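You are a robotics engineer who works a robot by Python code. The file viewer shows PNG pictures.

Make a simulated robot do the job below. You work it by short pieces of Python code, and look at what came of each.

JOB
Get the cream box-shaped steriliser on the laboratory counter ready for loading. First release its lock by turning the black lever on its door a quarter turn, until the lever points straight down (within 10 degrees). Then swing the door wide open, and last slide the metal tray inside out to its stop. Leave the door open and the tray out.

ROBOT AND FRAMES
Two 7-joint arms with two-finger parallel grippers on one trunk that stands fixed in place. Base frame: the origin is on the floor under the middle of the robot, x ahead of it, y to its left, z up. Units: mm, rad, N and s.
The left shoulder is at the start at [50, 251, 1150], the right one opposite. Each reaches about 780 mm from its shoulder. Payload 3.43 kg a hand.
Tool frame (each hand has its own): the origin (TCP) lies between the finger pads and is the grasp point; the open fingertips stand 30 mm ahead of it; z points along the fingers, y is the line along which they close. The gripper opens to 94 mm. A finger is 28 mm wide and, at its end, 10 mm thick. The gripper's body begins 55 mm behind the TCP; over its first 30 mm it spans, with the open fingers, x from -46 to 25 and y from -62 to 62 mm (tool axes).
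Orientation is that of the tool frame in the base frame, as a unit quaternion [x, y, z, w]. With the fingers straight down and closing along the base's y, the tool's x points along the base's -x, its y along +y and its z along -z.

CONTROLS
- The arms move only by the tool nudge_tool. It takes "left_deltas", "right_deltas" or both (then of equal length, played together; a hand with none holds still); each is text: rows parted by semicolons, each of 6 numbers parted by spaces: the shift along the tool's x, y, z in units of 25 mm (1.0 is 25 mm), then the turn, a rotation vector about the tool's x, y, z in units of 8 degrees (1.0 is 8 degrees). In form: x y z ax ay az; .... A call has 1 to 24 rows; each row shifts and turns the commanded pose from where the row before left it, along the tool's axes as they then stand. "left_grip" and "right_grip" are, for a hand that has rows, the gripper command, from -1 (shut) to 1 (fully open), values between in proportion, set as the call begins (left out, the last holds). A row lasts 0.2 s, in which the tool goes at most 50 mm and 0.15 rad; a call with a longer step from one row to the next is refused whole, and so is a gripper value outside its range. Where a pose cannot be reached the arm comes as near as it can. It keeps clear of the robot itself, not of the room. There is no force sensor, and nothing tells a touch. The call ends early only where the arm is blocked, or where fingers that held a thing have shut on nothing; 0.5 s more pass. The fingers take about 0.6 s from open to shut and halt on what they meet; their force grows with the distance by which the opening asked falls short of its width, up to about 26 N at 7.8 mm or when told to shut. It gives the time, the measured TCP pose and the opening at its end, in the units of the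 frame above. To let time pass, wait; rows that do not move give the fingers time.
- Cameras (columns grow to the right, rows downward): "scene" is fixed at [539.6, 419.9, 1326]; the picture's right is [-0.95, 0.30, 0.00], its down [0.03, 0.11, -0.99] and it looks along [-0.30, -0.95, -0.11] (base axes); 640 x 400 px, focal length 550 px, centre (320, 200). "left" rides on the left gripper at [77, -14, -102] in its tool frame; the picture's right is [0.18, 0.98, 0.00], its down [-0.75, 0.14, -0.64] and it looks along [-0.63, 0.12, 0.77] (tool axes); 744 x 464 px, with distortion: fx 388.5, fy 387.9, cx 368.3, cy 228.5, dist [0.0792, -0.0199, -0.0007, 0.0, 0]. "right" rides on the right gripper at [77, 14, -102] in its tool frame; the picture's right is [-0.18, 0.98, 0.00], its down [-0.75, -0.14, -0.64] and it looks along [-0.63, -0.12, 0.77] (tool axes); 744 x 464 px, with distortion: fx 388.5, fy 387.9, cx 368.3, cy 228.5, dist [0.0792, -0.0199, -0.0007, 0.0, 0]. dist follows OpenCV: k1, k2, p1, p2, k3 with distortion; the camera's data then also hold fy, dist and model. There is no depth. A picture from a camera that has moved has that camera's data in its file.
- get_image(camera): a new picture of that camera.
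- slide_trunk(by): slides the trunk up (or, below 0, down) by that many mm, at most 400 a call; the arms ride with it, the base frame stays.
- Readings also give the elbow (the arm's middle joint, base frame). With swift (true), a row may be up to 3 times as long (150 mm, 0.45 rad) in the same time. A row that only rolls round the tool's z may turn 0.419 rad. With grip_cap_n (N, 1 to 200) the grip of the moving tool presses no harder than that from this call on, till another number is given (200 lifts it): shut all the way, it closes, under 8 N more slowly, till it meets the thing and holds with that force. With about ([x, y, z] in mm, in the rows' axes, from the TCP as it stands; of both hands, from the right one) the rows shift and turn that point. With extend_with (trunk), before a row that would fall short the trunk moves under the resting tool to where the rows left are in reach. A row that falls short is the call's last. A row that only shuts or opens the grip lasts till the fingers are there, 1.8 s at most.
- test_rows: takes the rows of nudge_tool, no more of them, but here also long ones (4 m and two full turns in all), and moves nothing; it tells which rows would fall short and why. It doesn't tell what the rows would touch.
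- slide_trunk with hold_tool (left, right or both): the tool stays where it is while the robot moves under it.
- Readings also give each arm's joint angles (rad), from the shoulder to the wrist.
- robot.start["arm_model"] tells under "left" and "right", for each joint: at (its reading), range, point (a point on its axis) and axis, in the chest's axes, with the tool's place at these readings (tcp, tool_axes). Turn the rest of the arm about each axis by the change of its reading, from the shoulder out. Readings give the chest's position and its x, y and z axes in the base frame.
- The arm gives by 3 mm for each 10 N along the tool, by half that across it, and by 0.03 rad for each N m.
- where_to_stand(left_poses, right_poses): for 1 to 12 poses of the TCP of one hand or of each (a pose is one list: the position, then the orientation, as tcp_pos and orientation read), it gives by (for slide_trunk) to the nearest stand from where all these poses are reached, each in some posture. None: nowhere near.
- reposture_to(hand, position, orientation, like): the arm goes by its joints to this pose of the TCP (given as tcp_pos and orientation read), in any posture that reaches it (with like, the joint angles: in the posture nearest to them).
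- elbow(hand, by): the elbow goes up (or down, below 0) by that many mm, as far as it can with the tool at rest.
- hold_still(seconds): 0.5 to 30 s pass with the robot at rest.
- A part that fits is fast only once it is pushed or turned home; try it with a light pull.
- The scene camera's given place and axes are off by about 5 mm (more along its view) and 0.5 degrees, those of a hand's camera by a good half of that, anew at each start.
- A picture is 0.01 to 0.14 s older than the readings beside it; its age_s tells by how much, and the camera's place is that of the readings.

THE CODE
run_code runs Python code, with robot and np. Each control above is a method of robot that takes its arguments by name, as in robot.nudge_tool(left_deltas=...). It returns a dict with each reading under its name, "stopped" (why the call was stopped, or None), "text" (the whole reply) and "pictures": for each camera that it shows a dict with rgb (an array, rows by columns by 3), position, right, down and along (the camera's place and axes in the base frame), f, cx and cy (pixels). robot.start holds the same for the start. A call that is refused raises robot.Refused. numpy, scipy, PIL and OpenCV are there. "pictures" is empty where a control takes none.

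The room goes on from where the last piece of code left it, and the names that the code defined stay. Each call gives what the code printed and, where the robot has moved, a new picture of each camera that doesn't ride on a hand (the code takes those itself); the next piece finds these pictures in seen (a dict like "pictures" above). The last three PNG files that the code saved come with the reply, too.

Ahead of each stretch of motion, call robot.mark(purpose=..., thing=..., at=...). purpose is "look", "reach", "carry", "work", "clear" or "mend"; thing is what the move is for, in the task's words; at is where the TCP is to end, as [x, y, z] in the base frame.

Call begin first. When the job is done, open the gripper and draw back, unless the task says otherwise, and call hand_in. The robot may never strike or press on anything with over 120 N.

Request:
begin()

```text
The code runs in /workdir/runs/start0.
time_s: 0.0
left_tcp_pos: [277.2, -35.8, 1283.3]
left_orientation: [0.001, 1.0, 0.001, 0.0]
left_width: 94.3
left_joint angles: [2.243, -0.042, -1.18, 1.311, -0.944, 2.011, -1.506]
left_elbow: [275.9, 223.2, 1340.7]
right_tcp_pos: [279.2, -290.2, 1245.3]
right_orientation: [-0.001, 1.0, -0.001, 0.0]
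right_width: 93.7
right_joint angles: [0.016, 2.304, 0.661, 1.922, -0.63, 1.784, -2.426]
right_elbow: [63.4, -465.7, 1353.9]
trunk travel left (down, up): [-366.0, 66.0]
chest position: [-0.6, 0.8, 1149.9]
chest axes: [[1.0, 0.0, 0.0], [0.0, 1.0, 0.0], [0.0, 0.0, 1.0]]
at 0 s; pictures: scene
```

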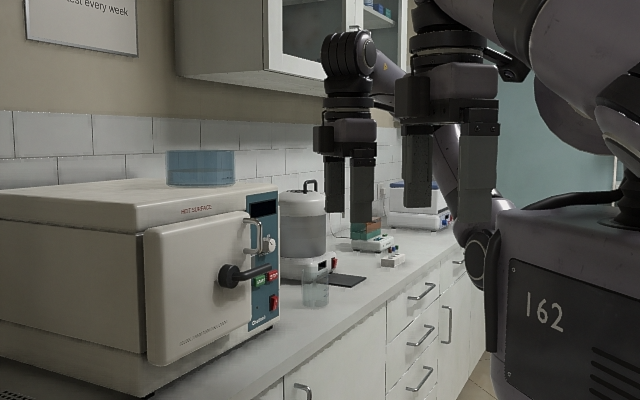

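```python
from PIL import Image
import json
print({k:v for k,v in robot.start.items() if k not in ('pictures','text')})
P={}
for c in ['scene','left','right']:
    r=robot.get_image(camera=c)
    p=r['pictures'][c]; P[c]=p
    print(c,{k:v for k,v in p.items() if k!='rgb'})
    im=Image.fromarray(p['rgb']); im=im.resize((im.width*2,im.height*2),Image.LANCZOS); im.save(f'{c}0.png')
```

```text
{'stopped': None, 'time_s': 0.0, 'left_tcp_pos': [277.2, -35.8, 1283.3], 'left_orientation': [0.001, 1.0, 0.001, 0.0], 'left_width': 94.3, 'left_joint angles': [2.243, -0.042, -1.18, 1.311, -0.944, 2.011, -1.506], 'left_elbow': [275.9, 223.2, 1340.7], 'right_tcp_pos': [279.2, -290.2, 1245.3], 'right_orientation': [-0.001, 1.0, -0.001, 0.0], 'right_width': 93.7, 'right_joint angles': [0.016, 2.304, 0.661, 1.922, -0.63, 1.784, -2.426], 'right_elbow': [63.4, -465.7, 1353.9], 'trunk travel left (down, up)': [-366.0, 66.0], 'chest position': [-0.6, 0.8, 1149.9], 'chest axes': [[1.0, 0.0, 0.0], [0.0, 1.0, 0.0], [0.0, 0.0, 1.0]], 'arm_model': {'left': {'at': [2.24327, -0.04206, -1.17932, 1.31092, -0.94422, 2.0101, -1.50692], 'range': [[-1.15192, 2.96706], [-0.40143, 2.56563], [-2.56563, 2.56563], [0.03491, 2.51327], [-2.86234, 2.86234], [-2.00713, 2.00713], [-3.00197, 3.00197]], 'point': [[50.0, 186.7, 0.0], [50.0, 251.1, 0.0], [119.8, 247.4, 55.6], [277.2, 220.1, 190.7], [288.3, 140.8, 240.5], [276.9, -36.1, 323.7], [276.9, -36.1, 268.7]], 'axis': [[0.0, -1.0, 0.0], [-0.623, 0.0, 0.7822], [-0.7816, 0.0421, -0.6224], [0.5633, -0.3812, -0.7331], [0.0583, 0.9033, -0.425], [0.9979, -0.0643, 0.0002], [-0.0002, -0.0003, 1.0]], 'slides': [False, False, False, False, False, False, False], 'tcp': [277.0, -36.0, 133.7], 'tool_axes': [[-1.0, 0.0004, -0.0002], [0.0004, 1.0, 0.0003], [0.0002, 0.0003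, -1.0]]}, 'right': {'at': [0.01641, 2.30331, 0.66183, 1.92126, -0.63076, 1.7839, -2.42601], 'range': [[-1.15192, 2.96706], [-0.40143, 2.56563], [-2.56563, 2.56563], [0.03491, 2.51327], [-2.86234, 2.86234], [-2.00713, 2.00713], [-3.00197, 3.00197]], 'point': [[50.0, -186.7, 0.0], [50.0, -251.1, 0.0], [49.0, -317.5, 59.7], [62.4, -464.2, 208.4], [135.5, -416.3, 243.7], [280.0, -290.7, 285.1], [280.0, -290.7, 230.1]], 'axis': [[0.0, -1.0, 0.0], [-0.9999, 0.0, -0.0163], [-0.0109, -0.7435, 0.6686], [-0.624, 0.5275, 0.5765], [0.7376, 0.6412, 0.2117], [-0.6561, 0.7547, 0.0001], [0.0, 0.0002, -1.0]], 'slides': [False, False, False, False, False, False, False], 'tcp': [280.0, -290.6, 95.1], 'tool_axes': [[-1.0, 0.0, 0.0], [0.0, 1.0, 0.0002], [0.0, 0.0002, -1.0]]}}}
scene {'position': array([ 539.6,  419.9, 1326. ]), 'right': array([-0.9528,  0.3035,  0.    ]), 'down': array([ 0.0343,  0.1076, -0.9936]), 'along': array([-0.3016, -0.9467, -0.1129]), 'f': 549.5, 'cx': 320.0, 'cy': 200.0, 'age_s': 0.032}
left {'position': array([ 200.7,  -51. , 1385.2]), 'right': array([-0.1833,  0.9831,  0.001 ]), 'down': array([0.7535, 0.1398, 0.6424]), 'along': array([ 0.6315,  0.1185, -0.7663]), 'f': 388.5, 'cx': 368.3, 'cy': 228.5, 'fy': 387.9, 'dist': array([ 0.0792, -0.0199, -0.0007,  0.    ,  0.    ]), 'model': 'radial', 'age_s': 0.022}
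right {'position': array([ 203.6, -276.5, 1346.5]), 'right': array([ 1.845e-01,  9.828e-01, -7.000e-04]), 'down': array([ 0.7535, -0.141 ,  0.6421]), 'along': array([ 0.6311, -0.1191, -0.7666]), 'f': 388.5, 'cx': 368.3, 'cy': 228.5, 'fy': 387.9, 'dist': array([ 0.0792, -0.0199, -0.0007,  0.    ,  0.    ]), 'model': 'radial', 'age_s': 0.04}
at 0 s; pictures: scene0.png, left0.png, right0.png
```

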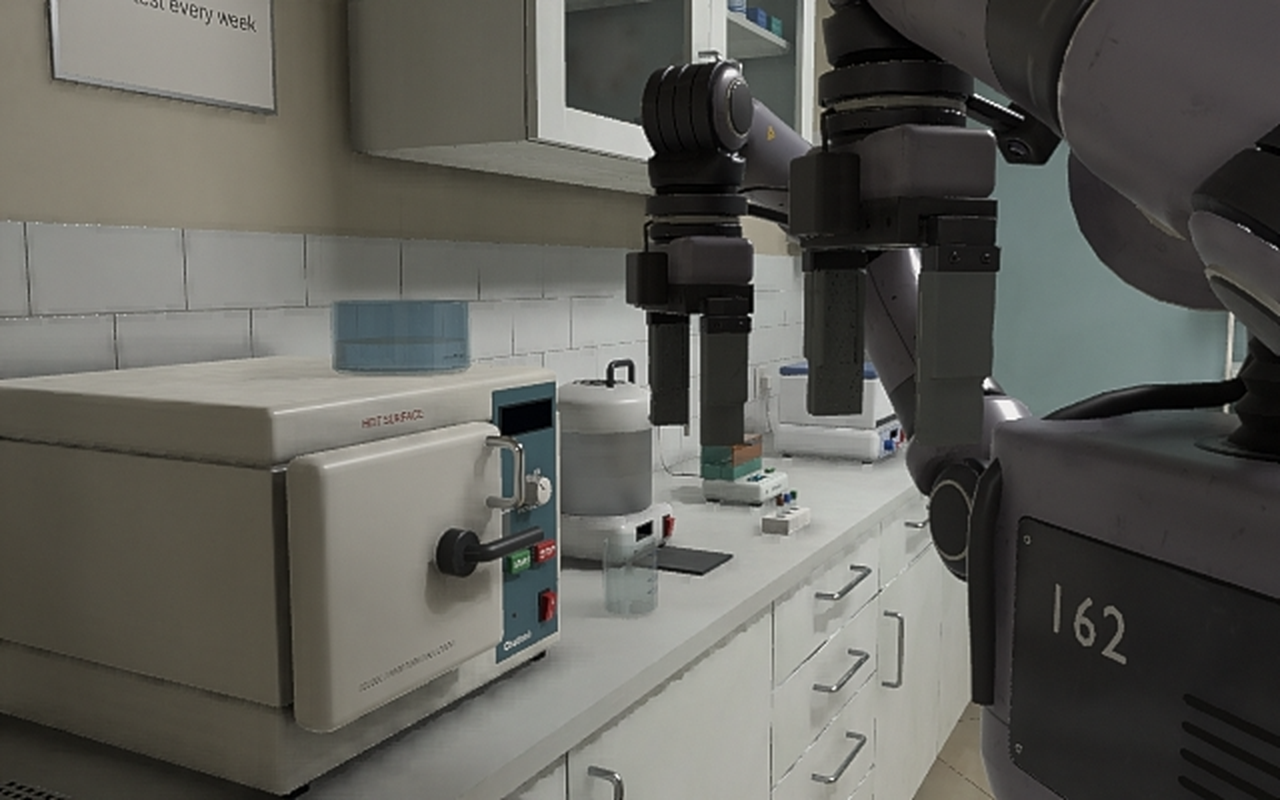

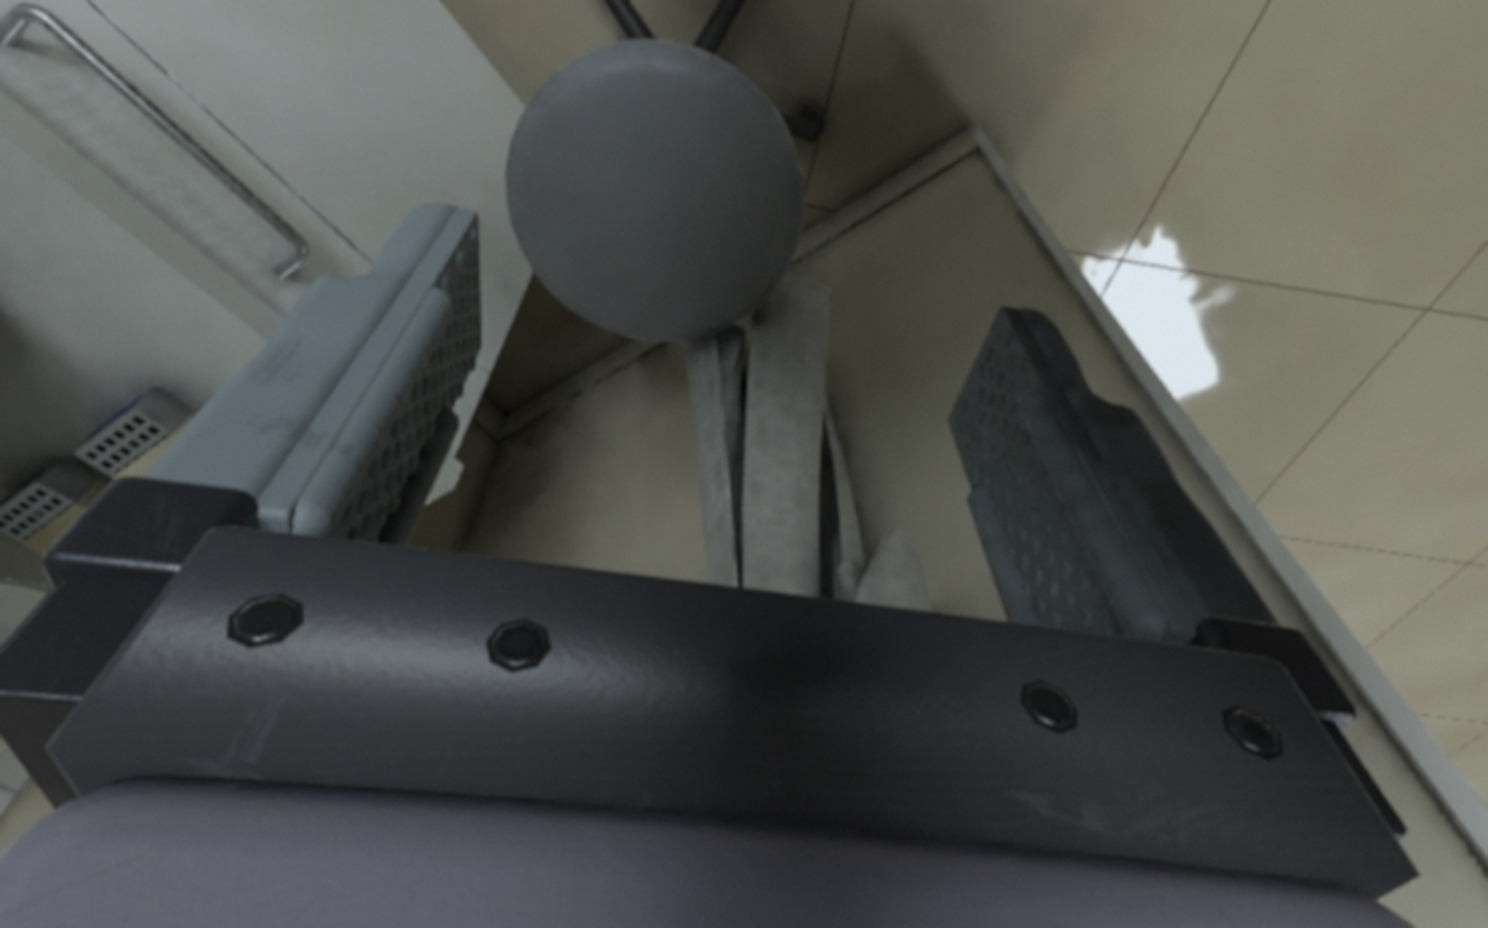

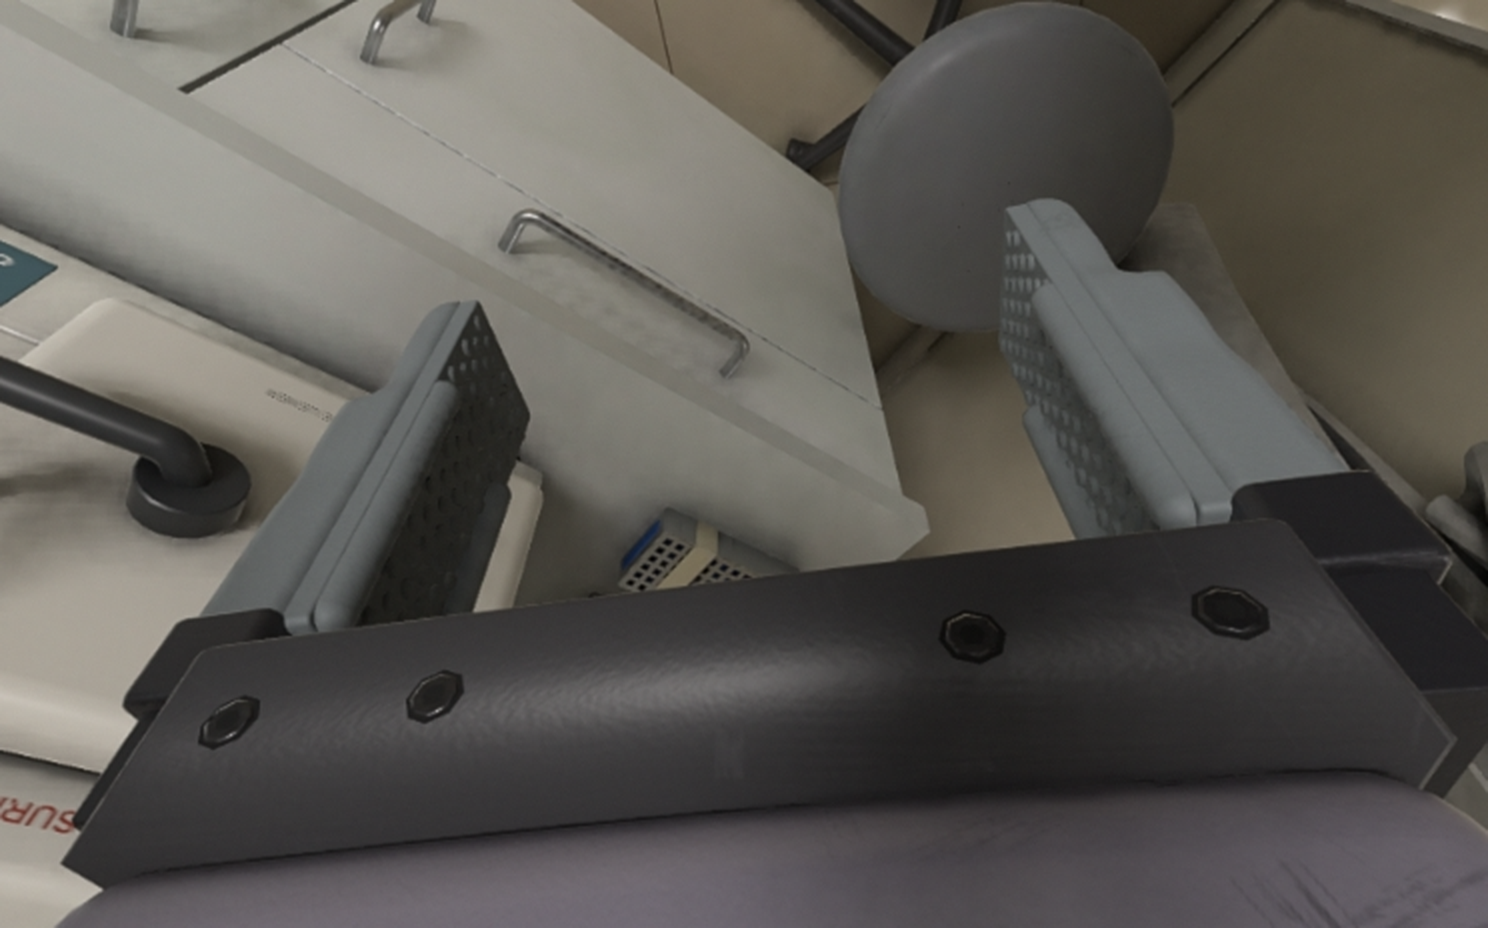

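```python
import cv2
from scipy.spatial.transform import Rotation as Rot
from PIL import ImageDraw
np.set_printoptions(precision=3,suppress=True)
def ray(p,u,v):
    fx=p['f']; fy=p.get('fy',fx)
    if 'dist' in p and p['dist'] is not None:
        K=np.array([[fx,0,p['cx']],[0,fy,p['cy']],[0,0,1]])
        x,y=cv2.undistortPointsIter(np.array([[[u,v]]],float),K,np.array(p['dist'],float),None,None,(3,50,1e-9))[0,0]
    else: x=(u-p['cx'])/fx; y=(v-p['cy'])/fy
    d=np.array(p['along'])+x*np.array(p['right'])+y*np.array(p['down'])
    return np.array(p['position'],float),d/np.linalg.norm(d)
def proj(p,X):
    X=np.atleast_2d(X)-np.array(p['position'])
    z=X@p['along']; x=X@p['right']/z; y=X@p['down']/z
    fx=p['f']; fy=p.get('fy',fx)
    if 'dist' in p and p['dist'] is not None:
        k1,k2,p1,p2,k3=p['dist']; r2=x*x+y*y; s=1+k1*r2+k2*r2*r2+k3*r2**3
        x,y=x*s+2*p1*x*y+p2*(r2+2*x*x), y*s+p1*(r2+2*y*y)+2*p2*x*y
    return np.c_[x*fx+p['cx'],y*fy+p['cy']]
def tri(*obs):
    A=np.zeros((3,3));b=np.zeros(3);R=[ray(*o) for o in obs]
    for o,d in R:
        M=np.eye(3)-np.outer(d,d);A+=M;b+=M@o
    X=np.linalg.solve(A,b)
    return X,[round(float(np.linalg.norm(np.cross(X-o,d))),1) for o,d in R]
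def onplane(p,u,v,n,c):
    o,d=ray(p,u,v); n=np.array(n,float)
    return o+d*((c-n@o)/(n@d))
def crop(p,box,s,name,grid=10,pts=None,gamma=1.0):
    x0,y0,x1,y1=box
    a=p['rgb']
    if gamma!=1: a=(255*(a/255.)**gamma).astype(np.uint8)
    im=Image.fromarray(a).crop(box).resize(((x1-x0)*s,(y1-y0)*s),Image.BICUBIC)
    d=ImageDraw.Draw(im)
    if grid:
        for x in range((x0//grid+1)*grid,x1,grid):
            d.line([((x-x0+.5)*s,0),((x-x0+.5)*s,6)],fill='yellow'); 
            if x%(2*grid)==0: d.text(((x-x0)*s-6,8),str(x),fill='yellow')
        for y in range((y0//grid+1)*grid,y1,grid):
            d.line([(0,(y-y0+.5)*s),(6,(y-y0+.5)*s)],fill='yellow'); 
            if y%(2*grid)==0: d.text((8,(y-y0)*s-3),str(y),fill='yellow')
    if pts is not None:
        for u,v in pts:
            X=(u-x0+.5)*s;Y=(v-y0+.5)*s; d.ellipse([X-2,Y-2,X+2,Y+2],outline='red',fill='red')
    im.save(name)
crop(P['scene'],(120,170,300,400),5,'a.png',gamma=0.8)
crop(P['right'],(0,80,300,464),3,'b.png',gamma=0.8)
crop(P['scene'],(205,200,295,300),11,'c.png',gamma=0.7)
```

```text
at 0 s; pictures: a.png, b.png, c.png
```

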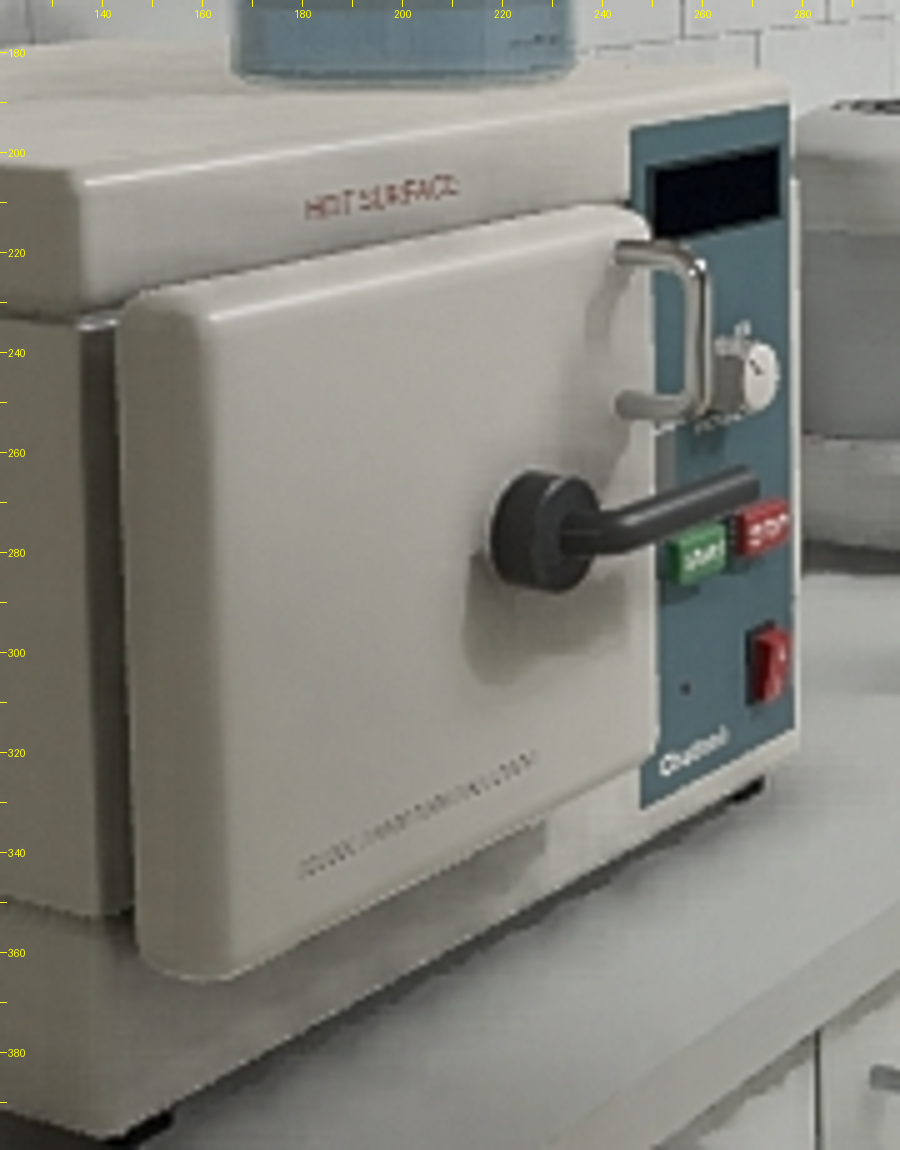

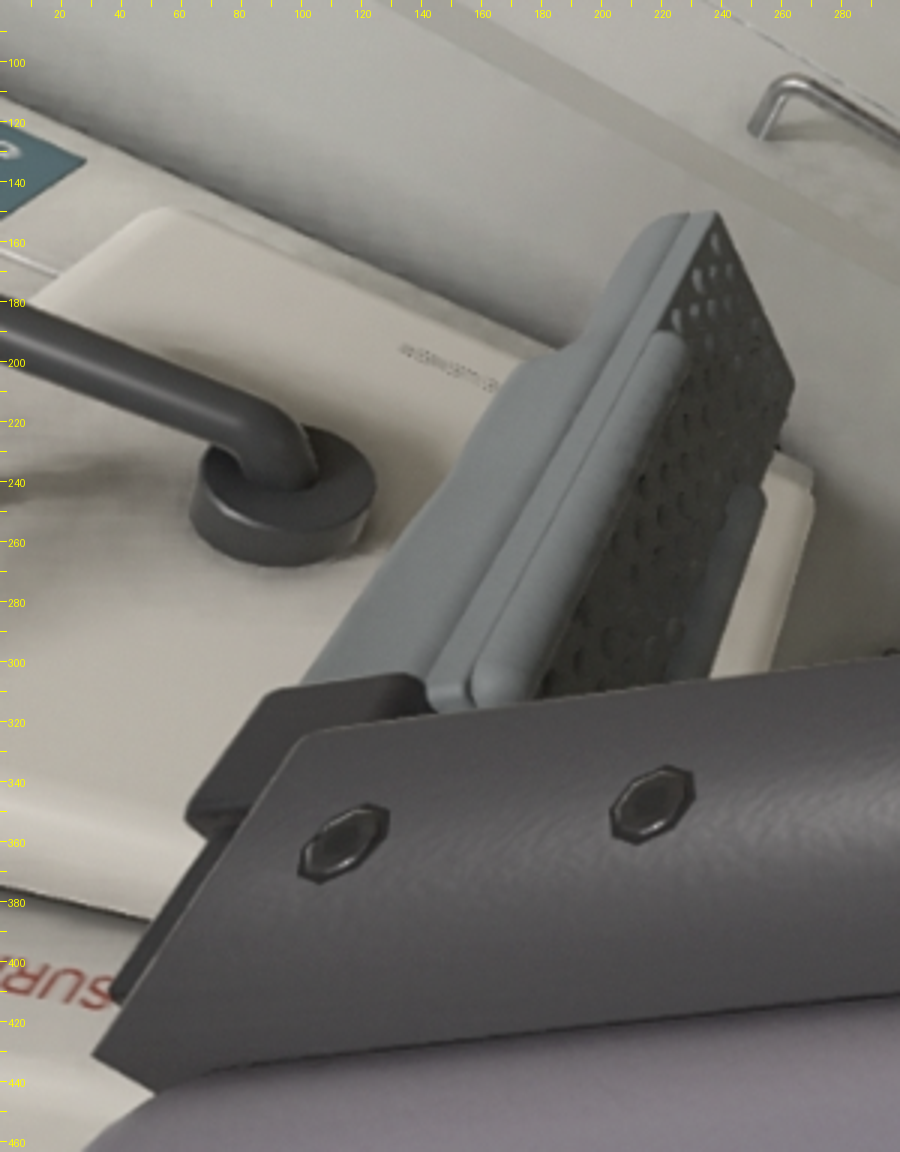

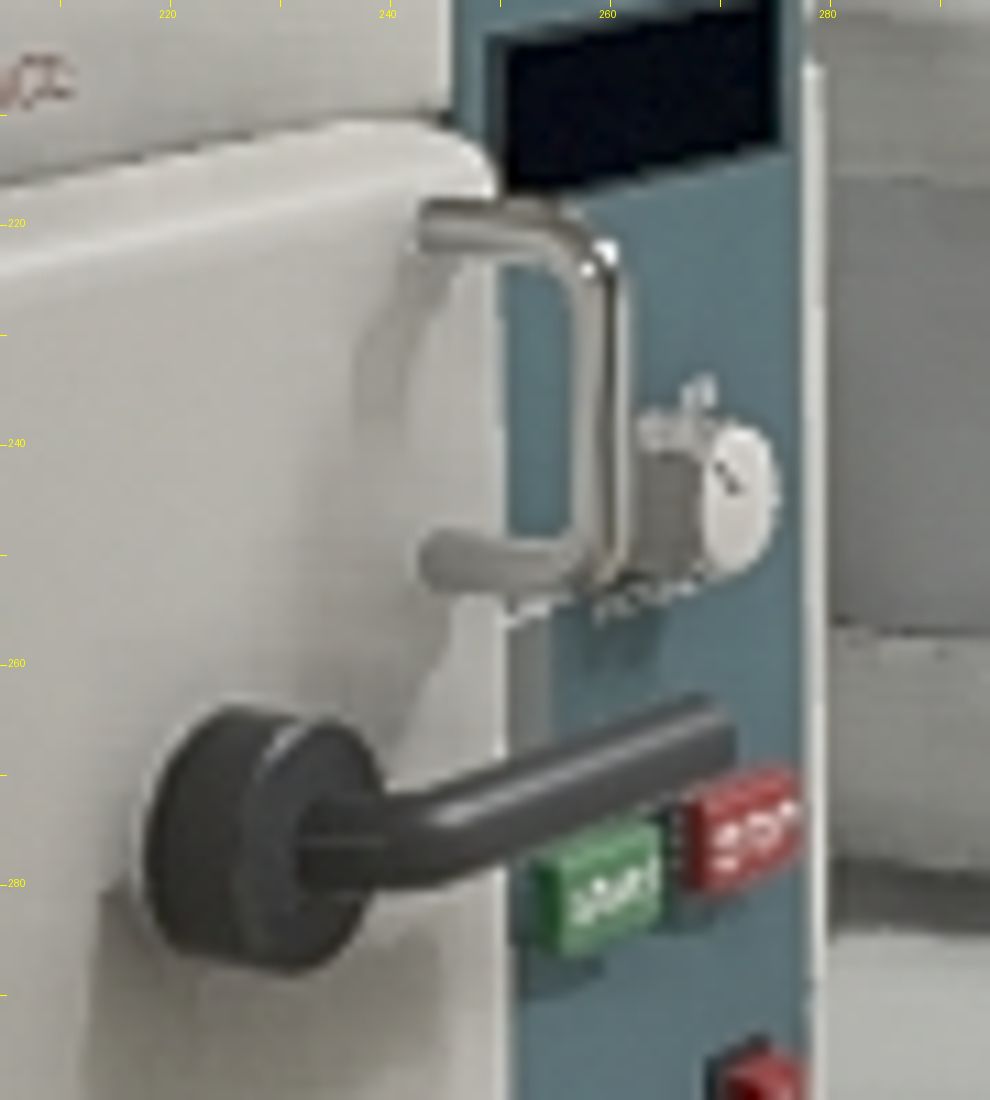

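```python
S,R0,L0=P['scene'],P['right'],P['left']
for n,a,b in [('hub',(233,276.5),(95,238)),('panel bl',(247.7,331.3),(28.7,133)),('text end',(227,321),(133,195)),('S',(192.5,210),(33,409)),('door br',(249,320),(52,151)),('door bl',(166,362),(268,246))]:
    print(n,tri((S,*a),(R0,*b)))
def hdir(p,a,b):
    A=onplane(p,*a,[0,0,1],900);B=onplane(p,*b,[0,0,1],900); d=B-A; return np.degrees(np.arctan2(d[1],d[0])),A,B
print(hdir(R0,(0,112),(185,196)))
print(hdir(R0,(0,19),(440,254)))
print(hdir(S,(146,394),(278,322)))
print(hdir(S,(232,400),(450,240)))
print(hdir(S,(136,206),(270,186)))
print(hdir(S,(0,320),(134,352)))
```

```text
hub (array([ 393.262, -563.678, 1074.04 ]), [0.3, 0.3])
panel bl (array([ 344.003, -699.602,  918.026]), [0.2, 0.2])
text end (array([ 404.136, -577.394,  986.972]), [0.6, 0.6])
S (array([ 460.043, -587.488, 1195.349]), [0.7, 0.7])
door br (array([ 351.019, -647.813,  961.06 ]), [1.4, 1.4])
door bl (array([ 519.171, -469.777,  966.619]), [2.0, 2.0])
(np.float64(45.0975290327072), array([ 321.896, -729.479,  900.   ]), array([ 467.166, -583.714,  900.   ]))
(np.float64(45.313028035641764), array([ 237.856, -654.588,  900.   ]), array([ 643.839, -244.144,  900.   ]))
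(np.float64(-135.83812899494197), array([ 550.822, -503.244,  900.   ]), array([ 257.099, -788.497,  900.   ]))
(np.float64(-133.65677362965488), array([ 417.036, -438.443,  900.   ]), array([ -666.719, -1574.242,   900.   ]))
(np.float64(-134.07080499679333), array([  600.943, -3184.867,   900.   ]), array([ -509.901, -4332.338,   900.   ]))
(np.float64(135.30012941111414), array([  876.326, -1000.534,   900.   ]), array([ 573.   , -700.369,  900.   ]))
at 0 s; pictures: none, as the robot has not moved
```

```python
th=np.radians(45.2)
A=np.array([np.cos(th),np.sin(th),0]);N=np.array([-np.sin(th),np.cos(th),0]);Z=np.array([0,0,1.])
def loc(X): X=np.array(X,float); return np.stack([X@A,X@N,X@Z],-1)
def W(a,n,z): return a*A+n*N+z*Z
for n,a,b in [('hub',(233,276.5),(95,238)),('panel bl',(247.7,331.3),(28.7,133)),('text end',(227,321),(133,195)),('S',(192.5,210),(33,409))]:
    print(n,loc(tri((S,*a),(R0,*b))[0]))
print('lever',loc(onplane(R0,0,189,Z,1074)),loc(onplane(R0,70,218,Z,1074)))
nd=-693.6
nl=loc(onplane(R0,0,189,Z,1074))[1]
print('lever tip',loc(onplane(S,268.5,266.5,N,nl)),'lever bend',loc(onplane(S,248,274,N,nl)))
for n,a in [('h top',(244,220)),('h bot',(244.3,250.5)),('door tr',(248.5,215)),('door br',(250,320)),('door tl',(161,233)),('door bl',(166,362))]:
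    print(n,loc(onplane(S,*a,N,nd)))
ah=loc(onplane(S,244.7,220,N,nd))[0]
print('bar',ah,loc(onplane(S,259,237,A,ah)),loc(onplane(S,256.6,237,A,ah)),loc(onplane(S,261.6,237,A,ah)))
for n,a in [('body tl',(136,205)),('body tr',(277,186)),('body br',(279,321)),('body bl',(141,397)),('seam',(136,233)),('seam',(139,352)),('start',(255,280)),('stop',(267,274)),('sw',(272,302)),('knob',(265,246))]:
    print(n,loc(onplane(S,*a,N,-739)))
print('counter edge')
for z in (860,880,900):
    print(z,loc(onplane(S,232,400,Z,z)),loc(onplane(R0,0,19,Z,z)),loc(onplane(S,315,305,Z,z)))
print('shoulders',loc([50,-251,1150]),loc([50,251,1150]))
print(loc(robot.start['right_tcp_pos']),loc(robot.start['left_tcp_pos']))

AM=robot.start['arm_model']
def fk(hand,q,chest=np.array([-0.6,0.8,1149.9])):
    m=AM[hand]; Rm=np.eye(3); t=np.zeros(3); pts=[]
    for i in range(7):
        p=np.array(m['point'][i]);ax=np.array(m['axis'][i]);ax=ax/np.linalg.norm(ax)
        pts.append(Rm@p+t+chest)
        Ri=Rot.from_rotvec(ax*(q[i]-m['at'][i])).as_matrix()
        t=Rm@(p-Ri@p)+t; Rm=Rm@Ri
    return Rm@np.array(m['tcp'])+t+chest, Rm@np.array(m['tool_axes']).T, np.array(pts)
from scipy.optimize import least_squares
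def ik(hand,pos,Rt,q0,chest=np.array([-0.6,0.8,1149.9]),w=1.0):
    rg=np.array(AM[hand]['range']); q0=np.clip(q0,rg[:,0]+.021,rg[:,1]-.021)
    def f(q):
        p,Rm,_=fk(hand,q,chest)
        return np.r_[p-pos,300*Rot.from_matrix(Rm@Rt.T).as_rotvec(),w*(q-q0)]
    s=least_squares(f,q0,bounds=(rg[:,0]+.02,rg[:,1]-.02))
    return s.x,np.linalg.norm(s.fun[:6])
def frame(z,x):
    z=np.array(z,float);z/=np.linalg.norm(z);x=np.array(x,float);x=x-z*(x@z);x/=np.linalg.norm(x)
    return np.c_[x,np.cross(z,x),z]
```

```text
hub [-122.864 -676.234 1074.04 ]
panel bl [-254.021 -737.058  918.026]
text end [-124.934 -693.615  986.972]
S [ -92.702 -740.397 1195.349]
lever [-193.31  -660.883 1074.   ] [-144.387 -663.493 1074.   ]
lever tip [-219.433 -660.883 1073.673] lever bend [-148.85  -660.883 1074.415]
h top [-185.365 -693.6   1168.55 ]
h bot [-184.758 -693.6   1109.034]
door tr [-200.712 -693.6   1176.322]
door br [-200.504 -693.6    965.579]
door tl [  38.315 -693.6   1178.04 ]
door bl [  36.69 -693.6   967.83]
bar -187.68782815320492 [-187.688 -661.257 1137.721] [-187.688 -666.723 1137.266] [-187.688 -655.364 1138.211]
body tl [  43.5   -739.    1220.078]
body tr [-380.829 -739.    1217.026]
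body br [-384.381 -739.     900.406]
body bl [  48.522 -739.     903.843]
seam [  45.739 -739.    1175.574]
seam [  49.081 -739.     980.62 ]
start [-287.299 -739.    1021.153]
stop [-335.101 -739.    1023.635]
sw [-354.724 -739.     954.088]
knob [-328.253 -739.    1088.306]
counter edge
860 [ -82.546 -653.483  860.   ] [-318.747 -656.065  860.   ] [-646.923 -781.686  860.   ]
880 [ -49.897 -629.17   880.   ] [-307.811 -643.043  880.   ] [-590.052 -751.871  880.   ]
900 [ -17.249 -604.858  900.   ] [-296.875 -630.021  900.   ] [-533.181 -722.057  900.   ]
shoulders [-142.871 -212.342 1150.   ] [ 213.334  141.385 1150.   ]
[  -9.184 -402.597 1245.3  ] [ 169.922 -221.919 1283.3  ]
at 0 s; pictures: none, as the robot has not moved
```

```python
from scipy.spatial.transform import Slerp
st=robot.start
cmd={'right':(np.array(st['right_tcp_pos']),Rot.from_quat(st['right_orientation']).as_matrix())}
def rows_of(poses,start):
    p,Rm=start; out=[]
    for q,Q in poses:
        d=Rm.T@(q-p)/25; r=np.degrees(Rot.from_matrix(Rm.T@Q).as_rotvec())/8
        out.append(' '.join(f'{v:.4f}' for v in np.r_[d,r])); p,Rm=q,Q
    return '; '.join(out)
def line(a,b,step=40,ang=0.14,n=None):
    if n is None: n=int(max(1,np.ceil(np.linalg.norm(b[0]-a[0])/step),np.ceil(Rot.from_matrix(a[1].T@b[1]).magnitude()/ang)))
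    sl=Slerp([0,1],Rot.from_matrix([a[1],b[1]]))
    return [(a[0]+(b[0]-a[0])*t,sl(t).as_matrix()) for t in np.linspace(0,1,n+1)[1:]]
def sim(poses,q,chest=np.array([-0.6,0.8,1149.9]),every=4):
    for i,(p,Rm) in enumerate(poses):
        q,e=ik('right',p,Rm,q,chest)
        if i%every==0 or i==len(poses)-1 or e>1: print(i,loc(p).round(),q.round(2),round(e,1),'elb',loc(fk('right',q,chest)[2][3]).round())
    return q
q0=np.array(st['right_joint angles'])
for sx in (1,-1):
    pre=(W(-168,-600,1074),frame(-N,sx*A))
    ps=line(cmd['right'],pre)
    print(sx,len(ps))
    g=(W(-168,-650,1074),frame(-N,sx*A)); e=(W(-123,-650,1029),frame(-N,sx*Z))
    sim(ps+line(pre,g)+line(g,e),q0)
    print(robot.test_rows(right_deltas=rows_of([pre,g,e],cmd['right']))['text'])
```

```text
1 19
0 [ -18. -413. 1236.] [ 0.09  2.21  0.61  1.99 -0.7   1.73 -2.34] 0.0 elb [-308. -373. 1338.]
4 [ -51. -455. 1200.] [ 0.47  1.67  0.46  2.25 -1.15  1.79 -1.89] 0.0 elb [-354. -418. 1193.]
8 [ -84. -496. 1164.] [ 0.15  1.1   0.98  2.49 -1.67  1.99 -1.74] 0.0 elb [-316. -424. 1033.]
9 [ -93. -506. 1155.] [ 0.11  1.01  1.04  2.49 -1.79  1.96 -1.77] 10.4 elb [-309. -413. 1007.]
10 [-101. -517. 1146.] [ 0.04  0.92  1.09  2.49 -1.89  1.89 -1.81] 20.6 elb [-307. -397.  983.]
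11 [-109. -527. 1137.] [-0.04  0.83  1.14  2.49 -2.    1.78 -1.83] 29.2 elb [-306. -375.  961.]
12 [-118. -538. 1128.] [-0.11  0.73  1.16  2.49 -2.1   1.64 -1.83] 35.9 elb [-304. -350.  941.]
13 [-126. -548. 1119.] [-0.15  0.62  1.14  2.49 -2.22  1.5  -1.83] 40.1 elb [-294. -326.  920.]
14 [-135. -558. 1110.] [-0.14  0.49  1.1   2.49 -2.35  1.38 -1.83] 41.3 elb [-272. -303.  897.]
15 [-143. -569. 1101.] [-0.09  0.34  1.04  2.49 -2.51  1.26 -1.84] 39.0 elb [-237. -283.  876.]
16 [-151. -579. 1092.] [-0.04  0.2   1.    2.49 -2.66  1.14 -1.84] 32.9 elb [-196. -263.  861.]
17 [-160. -590. 1083.] [-0.    0.07  0.96  2.49 -2.81  1.02 -1.81] 23.1 elb [-161. -246.  854.]
18 [-168. -600. 1074.] [ 0.27 -0.18  1.06  2.49 -2.84  0.99 -2.07] 10.4 elb [ -55. -248.  867.]
20 [-168. -650. 1074.] [ 0.6  -0.21  1.19  2.36 -2.84  1.06 -2.37] 0.0 elb [  10. -302.  910.]
24 [-153. -650. 1059.] [ 0.76 -0.34  1.32  2.34 -2.8   1.04 -2.1 ] 0.0 elb [  57. -298.  946.]
28 [-138. -650. 1044.] [ 0.66 -0.38  1.25  2.32 -2.79  0.93 -1.51] 0.0 elb [  49. -272.  929.]
32 [-123. -650. 1029.] [ 0.49 -0.38  1.1   2.3  -2.84  0.79 -0.83] 0.0 elb [  23. -244.  904.]
right hand would fall short: row 1, 2, 3 (row 1: joint 4 at its end (1 is at the shoulder); short by 153.0 mm and 1.292 rad; another posture of the arm reaches the last pose; with extend_with the robot looks for a place from which the rows are in reach)
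-1 13
0 [ -21. -418. 1232.] [ 0.04  2.28  0.64  1.99 -0.76  1.79 -2.47] 0.0 elb [-292. -371. 1353.]
4 [ -70. -479. 1179.] [ 0.17  2.1   0.47  2.34 -1.34  1.81 -2.6 ] 0.0 elb [-328. -383. 1308.]
6 [ -95. -509. 1153.] [ 0.32  1.98  0.21  2.49 -1.73  1.81 -2.7 ] 6.7 elb [-349. -388. 1273.]
7 [-107. -524. 1140.] [ 0.39  2.09 -0.03  2.49 -1.89  1.63 -2.74] 25.0 elb [-353. -367. 1294.]
8 [-119. -539. 1127.] [ 0.38  2.2  -0.22  2.49 -2.09  1.45 -2.7 ] 40.1 elb [-348. -350. 1317.]
9 [-131. -554. 1114.] [ 0.35  2.23 -0.42  2.49 -2.39  1.34 -2.62] 49.5 elb [-344. -351. 1321.]
10 [-144. -570. 1100.] [ 0.25  2.25 -0.63  2.49 -2.8   1.3  -2.41] 49.2 elb [-333. -359. 1326.]
11 [-156. -585. 1087.] [-0.24  2.55 -0.49  2.49 -2.84  1.42 -1.94] 50.7 elb [-214. -388. 1380.]
12 [-168. -600. 1074.] [-0.52  2.55 -0.4   2.49 -2.84  1.71 -1.79] 66.2 elb [-170. -430. 1351.]
13 [-168. -625. 1074.] [-0.45  2.55 -0.42  2.45 -2.84  1.61 -1.85] 67.1 elb [-180. -421. 1359.]
14 [-168. -650. 1074.] [-0.45  2.55 -0.43  2.35 -2.84  1.51 -1.87] 68.2 elb [-180. -421. 1359.]
15 [-164. -650. 1070.] [-0.49  2.55 -0.42  2.35 -2.84  1.53 -1.72] 66.5 elb [-175. -425. 1355.]
16 [-160. -650. 1066.] [-0.52  2.55 -0.4   2.34 -2.84  1.55 -1.58] 64.7 elb [-171. -430. 1351.]
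17 [-157. -650. 1063.] [-0.54  2.55 -0.39  2.34 -2.84  1.56 -1.44] 62.9 elb [-166. -434. 1347.]
18 [-153. -650. 1059.] [-0.57  2.55 -0.38  2.33 -2.84  1.58 -1.29] 61.1 elb [-162. -438. 1343.]
19 [-149. -650. 1055.] [-0.6   2.55 -0.36  2.33 -2.84  1.59 -1.15] 59.2 elb [-158. -441. 1339.]
20 [-146. -650. 1052.] [-0.62  2.55 -0.35  2.32 -2.84  1.6  -1.01] 57.4 elb [-155. -445. 1336.]
21 [-142. -650. 1048.] [-0.65  2.55 -0.34  2.31 -2.84  1.62 -0.87] 55.6 elb [-151. -448. 1332.]
22 [-138. -650. 1044.] [-0.67  2.55 -0.32  2.31 -2.84  1.63 -0.73] 53.7 elb [-148. -451. 1328.]
23 [-134. -650. 1040.] [-0.7   2.55 -0.31  2.3  -2.84  1.64 -0.6 ] 51.9 elb [-145. -454. 1324.]
24 [-131. -650. 1036.] [-0.72  2.55 -0.3   2.29 -2.84  1.65 -0.46] 50.1 elb [-142. -456. 1320.]
25 [-127. -650. 1033.] [-0.74  2.55 -0.28  2.29 -2.84  1.65 -0.32] 48.3 elb [-139. -459. 1317.]
26 [-123. -650. 1029.] [-0.76  2.55 -0.27  2.28 -2.84  1.66 -0.19] 46.5 elb [-137. -461. 1313.]
right hand would fall short: row 1, 2, 3 (row 1: joint 4 at its end (1 is at the shoulder); short by 143.0 mm and 0.803 rad; another posture of the arm reaches the last pose; with extend_with the robot looks for a place from which the rows are in reach)
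at 0 s; pictures: scene
```

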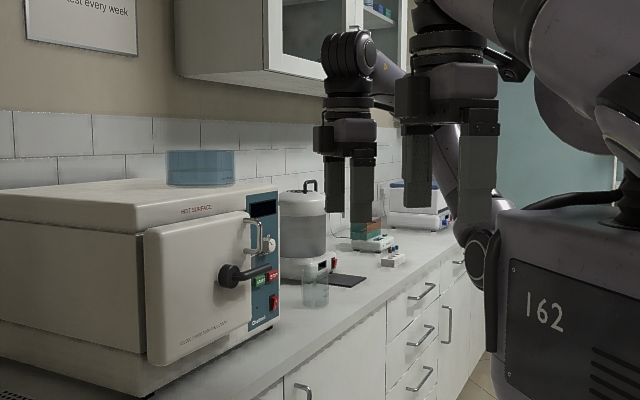

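```python
HUB=W(-123,-661,1074)
def rot_about(pose,c,axis,deg):
    Q=Rot.from_rotvec(np.array(axis)*np.radians(deg)).as_matrix()
    return (c+Q@(pose[0]-c),Q@pose[1])
def back(pose,d): return (pose[0]-d*pose[1][:,2],pose[1])
def lever_pose(al,be,r=43,off=12):
    al,be=np.radians([al,be])
    z=(-N*np.cos(al)-Z*np.sin(al))*np.cos(be)-A*np.sin(be)
    Rm=frame(z,-A)
    return back((HUB-r*A,Rm),off)
HINGE=W(42,-735,0)
def handle_pose(pitch,zz=1160,n=-661):
    p=np.radians(pitch)
    return (W(-187,n,zz),frame(-N*np.cos(p)-Z*np.sin(p),N*np.sin(p)-Z*np.cos(p)))
for al,be in [(30,0),(30,15),(25,25),(30,30),(20,20),(35,20)]:
    g=lever_pose(al,be); pre=back(g,50)
    turn=[rot_about(g,HUB,-N,d) for d in (22.5,45,67.5,90)]
    ret=back(turn[-1],45)
    h=handle_pose(70); hp=(h[0]+45*N+10*Z,h[1])
    sw=[rot_about(h,HINGE,-Z,d) for d in (20,40,60,80,100,115)]
    key=[pre,g]+turn+[ret,hp,h]+sw
    print(al,be,loc(turn[-1][0]),robot.test_rows(right_deltas=rows_of(key,cmd['right']))['text'])
    if (al,be) in[(30,15),(25,25)]:
        q=q0; a=cmd['right']
        for k in key:
            for p in line(a,k): q,e=ik('right',*p,q)
            a=k; print('   ',loc(k[0]).round(),q.round(2),round(e,1),loc(fk('right',q)[2][3]).round())
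```

```text
30 0 [-129.    -650.608 1031.   ] right hand would fall short: row 1, 14, 15 (row 1: joint 7 at its end (1 is at the shoulder); short by 106.0 mm and 0.471 rad; the last pose is in reach with the trunk moved by 50.0 mm; with extend_with the robot looks for a place from which the rows are in reach)
30 15 [-128.796 -650.962 1034.106] right hand would fall short: row 14, 15 (row 14: joint 2, 6 at its end (1 is at the shoulder); short by 38.0 mm and 0.157 rad; the last pose is in reach with the trunk moved by 50.0 mm; with extend_with the robot looks for a place from which the rows are in reach)
    [-150. -609. 1104.] [ 0.44  2.11 -0.49  2.41 -2.31  1.44 -2.96] 0.0 [-359. -362. 1290.]
    [-163. -651. 1080.] [ 0.39  2.06 -0.58  2.27 -2.42  1.33 -2.97] 0.0 [-357. -377. 1276.]
    [-162. -651. 1064.] [ 0.61  2.11 -0.84  2.28 -2.44  1.01 -2.71] 0.0 [-378. -347. 1272.]
    [-155. -651. 1050.] [ 0.83  2.13 -1.1   2.27 -2.56  0.73 -2.41] 0.0 [-398. -326. 1253.]
    [-144. -651. 1039.] [ 1.13  2.11 -1.42  2.25 -2.79  0.51 -2.07] 0.0 [-417. -313. 1210.]
    [-129. -651. 1034.] [ 1.79  2.15 -1.94  2.21 -2.84  0.39 -2.02] 0.0 [-427. -292. 1111.]
    [-151. -613. 1046.] [ 1.67  2.31 -1.84  2.33 -2.79  0.34 -2.05] 0.0 [-438. -245. 1126.]
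    [-187. -616. 1170.] [ 0.74  1.96 -0.33  1.8  -1.44  1.69 -2.33] 0.0 [-381. -366. 1242.]
    [-187. -661. 1160.] [ 0.53  1.89 -0.18  1.63 -1.5   1.66 -2.41] 0.0 [-364. -392. 1237.]
    [-148. -587. 1160.] [ 0.47  1.99 -0.1   1.93 -1.42  1.73 -1.79] 0.0 [-362. -377. 1266.]
    [ -86. -531. 1160.] [ 0.13  2.23  0.17  2.03 -1.18  1.66 -1.21] 0.0 [-312. -373. 1335.]
    [  -8. -500. 1160.] [-0.17  2.52  0.35  1.91 -0.91  1.58 -0.79] 0.0 [-220. -372. 1389.]
    [  75. -497. 1160.] [-0.6   2.55  0.78  1.6  -0.93  1.81 -0.32] 0.0 [-144. -431. 1352.]
    [ 155. -522. 1160.] [-1.    2.55  1.24  1.31 -1.11  1.99  0.05] 32.6 [ -96. -474. 1284.]
    [ 206. -559. 1160.] [-1.13  2.55  1.4   1.17 -1.19  1.99  0.25] 74.7 [ -85. -484. 1256.]
25 25 [-127.596 -651.143 1036.071] right hand would fall short: row 14, 15 (row 14: joint 2, 6 at its end (1 is at the shoulder); short by 37.0 mm and 0.157 rad; the last pose is in reach with the trunk moved by 50.0 mm; with extend_with the robot looks for a place from which the rows are in reach)
    [-140. -610. 1098.] [ 0.01  2.12 -0.18  2.37 -2.33  1.67 -2.74] 0.0 [-311. -404. 1303.]
    [-161. -651. 1079.] [ 0.02  2.09 -0.31  2.24 -2.43  1.53 -2.77] 0.0 [-316. -407. 1294.]
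    [-160. -651. 1064.] [ 0.3   2.08 -0.56  2.26 -2.41  1.27 -2.56] 0.0 [-348. -381. 1286.]
    [-153. -651. 1050.] [ 0.53  2.11 -0.81  2.27 -2.44  0.97 -2.31] 0.0 [-371. -355. 1278.]
    [-142. -651. 1041.] [ 0.75  2.11 -1.06  2.26 -2.58  0.7  -2.01] 0.0 [-392. -337. 1256.]
    [-128. -651. 1036.] [ 1.07  2.08 -1.39  2.24 -2.83  0.49 -1.65] 0.0 [-412. -324. 1213.]
    [-145. -614. 1055.] [ 1.08  2.25 -1.38  2.37 -2.8   0.45 -1.65] 0.0 [-421. -279. 1234.]
    [-187. -616. 1170.] [ 0.4   2.44 -0.48  1.8  -0.99  1.19 -2.52] 0.0 [-332. -302. 1362.]
    [-187. -661. 1160.] [ 0.25  2.36 -0.43  1.63 -1.01  1.18 -2.57] 0.0 [-320. -340. 1353.]
    [-148. -587. 1160.] [ 0.27  2.55 -0.37  1.93 -0.99  1.18 -2.  ] 0.0 [-299. -300. 1388.]
    [ -86. -531. 1160.] [ 0.15  2.55 -0.06  2.03 -0.97  1.37 -1.37] 0.0 [-275. -317. 1396.]
    [  -8. -500. 1160.] [-0.16  2.55  0.32  1.91 -0.89  1.56 -0.81] 0.0 [-217. -366. 1394.]
    [  75. -497. 1160.] [-0.6   2.55  0.78  1.6  -0.93  1.81 -0.32] 0.0 [-144. -431. 1352.]
    [ 155. -522. 1160.] [-1.    2.55  1.24  1.31 -1.11  1.99  0.05] 32.6 [ -96. -474. 1284.]
    [ 206. -559. 1160.] [-1.13  2.55  1.4   1.17 -1.19  1.99  0.25] 74.7 [ -85. -484. 1256.]
30 30 [-128.196 -652.    1037.   ] right hand would fall short: row 14, 15 (row 14: joint 2, 6 at its end (1 is at the shoulder); short by 37.0 mm and 0.157 rad; the last pose is in reach with the trunk moved by 50.0 mm; with extend_with the robot looks for a place from which the rows are in reach)
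20 20 [-126.857 -650.404 1035.104] right hand would fall short: row 14, 15 (row 14: joint 2, 6 at its end (1 is at the shoulder); short by 37.0 mm and 0.157 rad; the last pose is in reach with the trunk moved by 50.0 mm; with extend_with the robot looks for a place from which the rows are in reach)
35 20 [-129.468 -651.763 1035.104] right hand would fall short: row 14, 15 (row 14: joint 2, 6 at its end (1 is at the shoulder); short by 37.0 mm and 0.157 rad; the last pose is in reach with the trunk moved by 50.0 mm; with extend_with the robot looks for a place from which the rows are in reach)
at 0 s; pictures: scene
```

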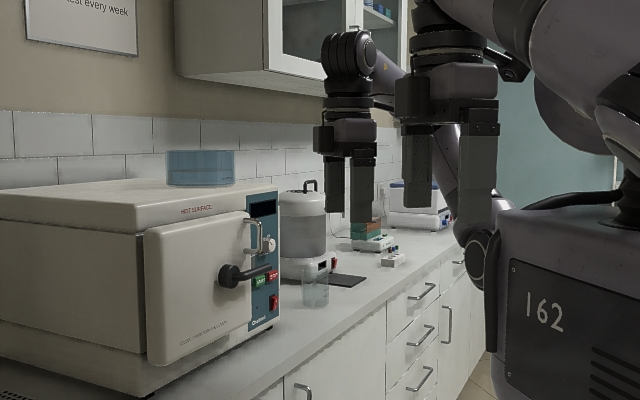

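```python
last=None
def gv(w): return w/94*2-1
def meas(r): return (np.array(r['right_tcp_pos']),Rot.from_quat(r['right_orientation']).as_matrix())
def go(poses,width=None,**kw):
    global last
    args=dict(right_deltas=rows_of(poses,cmd['right']),**kw)
    if width is not None: args['right_grip']=float(np.clip(gv(width),-1,1))
    r=robot.nudge_tool(**args); last=r
    cmd['right']=poses[-1]
    m=meas(r)
    print('stopped',r['stopped'],'| tcp',loc(m[0]).round(1),'err',loc(m[0]-poses[-1][0]).round(1),'rot err',loc(Rot.from_matrix(m[1]@poses[-1][1].T).as_rotvec()).round(3),'w',r['right_width'],'q',r['right_joint angles'],'chest',r['chest position'])
    return r
def pic(c): return robot.get_image(camera=c)['pictures'][c]
def ease(a,b,n):
    sl=Slerp([0,1],Rot.from_matrix([a[1],b[1]]))
    t=np.linspace(0,1,n+1)[1:]; t=0.5*t+0.5*(3*t*t-2*t**3)
    return [(a[0]+(b[0]-a[0])*s,sl(min(s,1)).as_matrix()) for s in t]
g=lever_pose(20,22,r=43,off=16); pre=back(g,40)
ps=ease(cmd['right'],pre,14)
t=robot.test_rows(right_deltas=rows_of(ps+[g]+[rot_about(g,HUB,-N,d) for d in (22.5,45,67.5,90)],cmd['right']))['text'];print(t)
if 'short' not in t:
    robot.mark(purpose='reach',thing='black lever on the steriliser door',at=g[0].round().tolist())
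    r=go(ps,width=34); print(r['text'])
    R1=pic('right'); S1=pic('scene')
    crop(R1,(0,0,744,464),2,'a.png',grid=20,gamma=0.8)
```

```text
every row is in reach
stopped None | tcp [-144.  -612.  1091.9] err [1.  0.2 0.1] rot err [ 0.005 -0.002  0.001] w 34.5 q [-0.007, 2.21, -0.3, 2.417, -2.449, 1.58, -2.576] chest [-0.7, 0.8, 1150.4]
time_s: 3.3
left_tcp_pos: [277.1, -35.8, 1283.3]
left_orientation: [0.001, 1.0, 0.001, 0.0]
left_width: 94.3
left_joint angles: [2.243, -0.042, -1.18, 1.312, -0.944, 2.009, -1.506]
left_elbow: [275.9, 223.2, 1340.7]
right_tcp_pos: [332.8, -533.4, 1091.9]
right_orientation: [-0.209, 0.786, -0.578, 0.072]
right_width: 34.5
right_joint angles: [-0.007, 2.21, -0.3, 2.417, -2.449, 1.58, -2.576]
right_elbow: [68.9, -495.3, 1322.8]
right joints allow a turn about the tool's z of: [6.109, -0.698]
trunk travel left (down, up): [-366.0, 66.0]
chest position: [-0.7, 0.8, 1150.4]
chest axes: [[1.0, 0.0, 0.0001], [0.0, 1.0, 0.0], [-0.0001, 0.0, 1.0]]
at 3 s; pictures: scene, a.png
```

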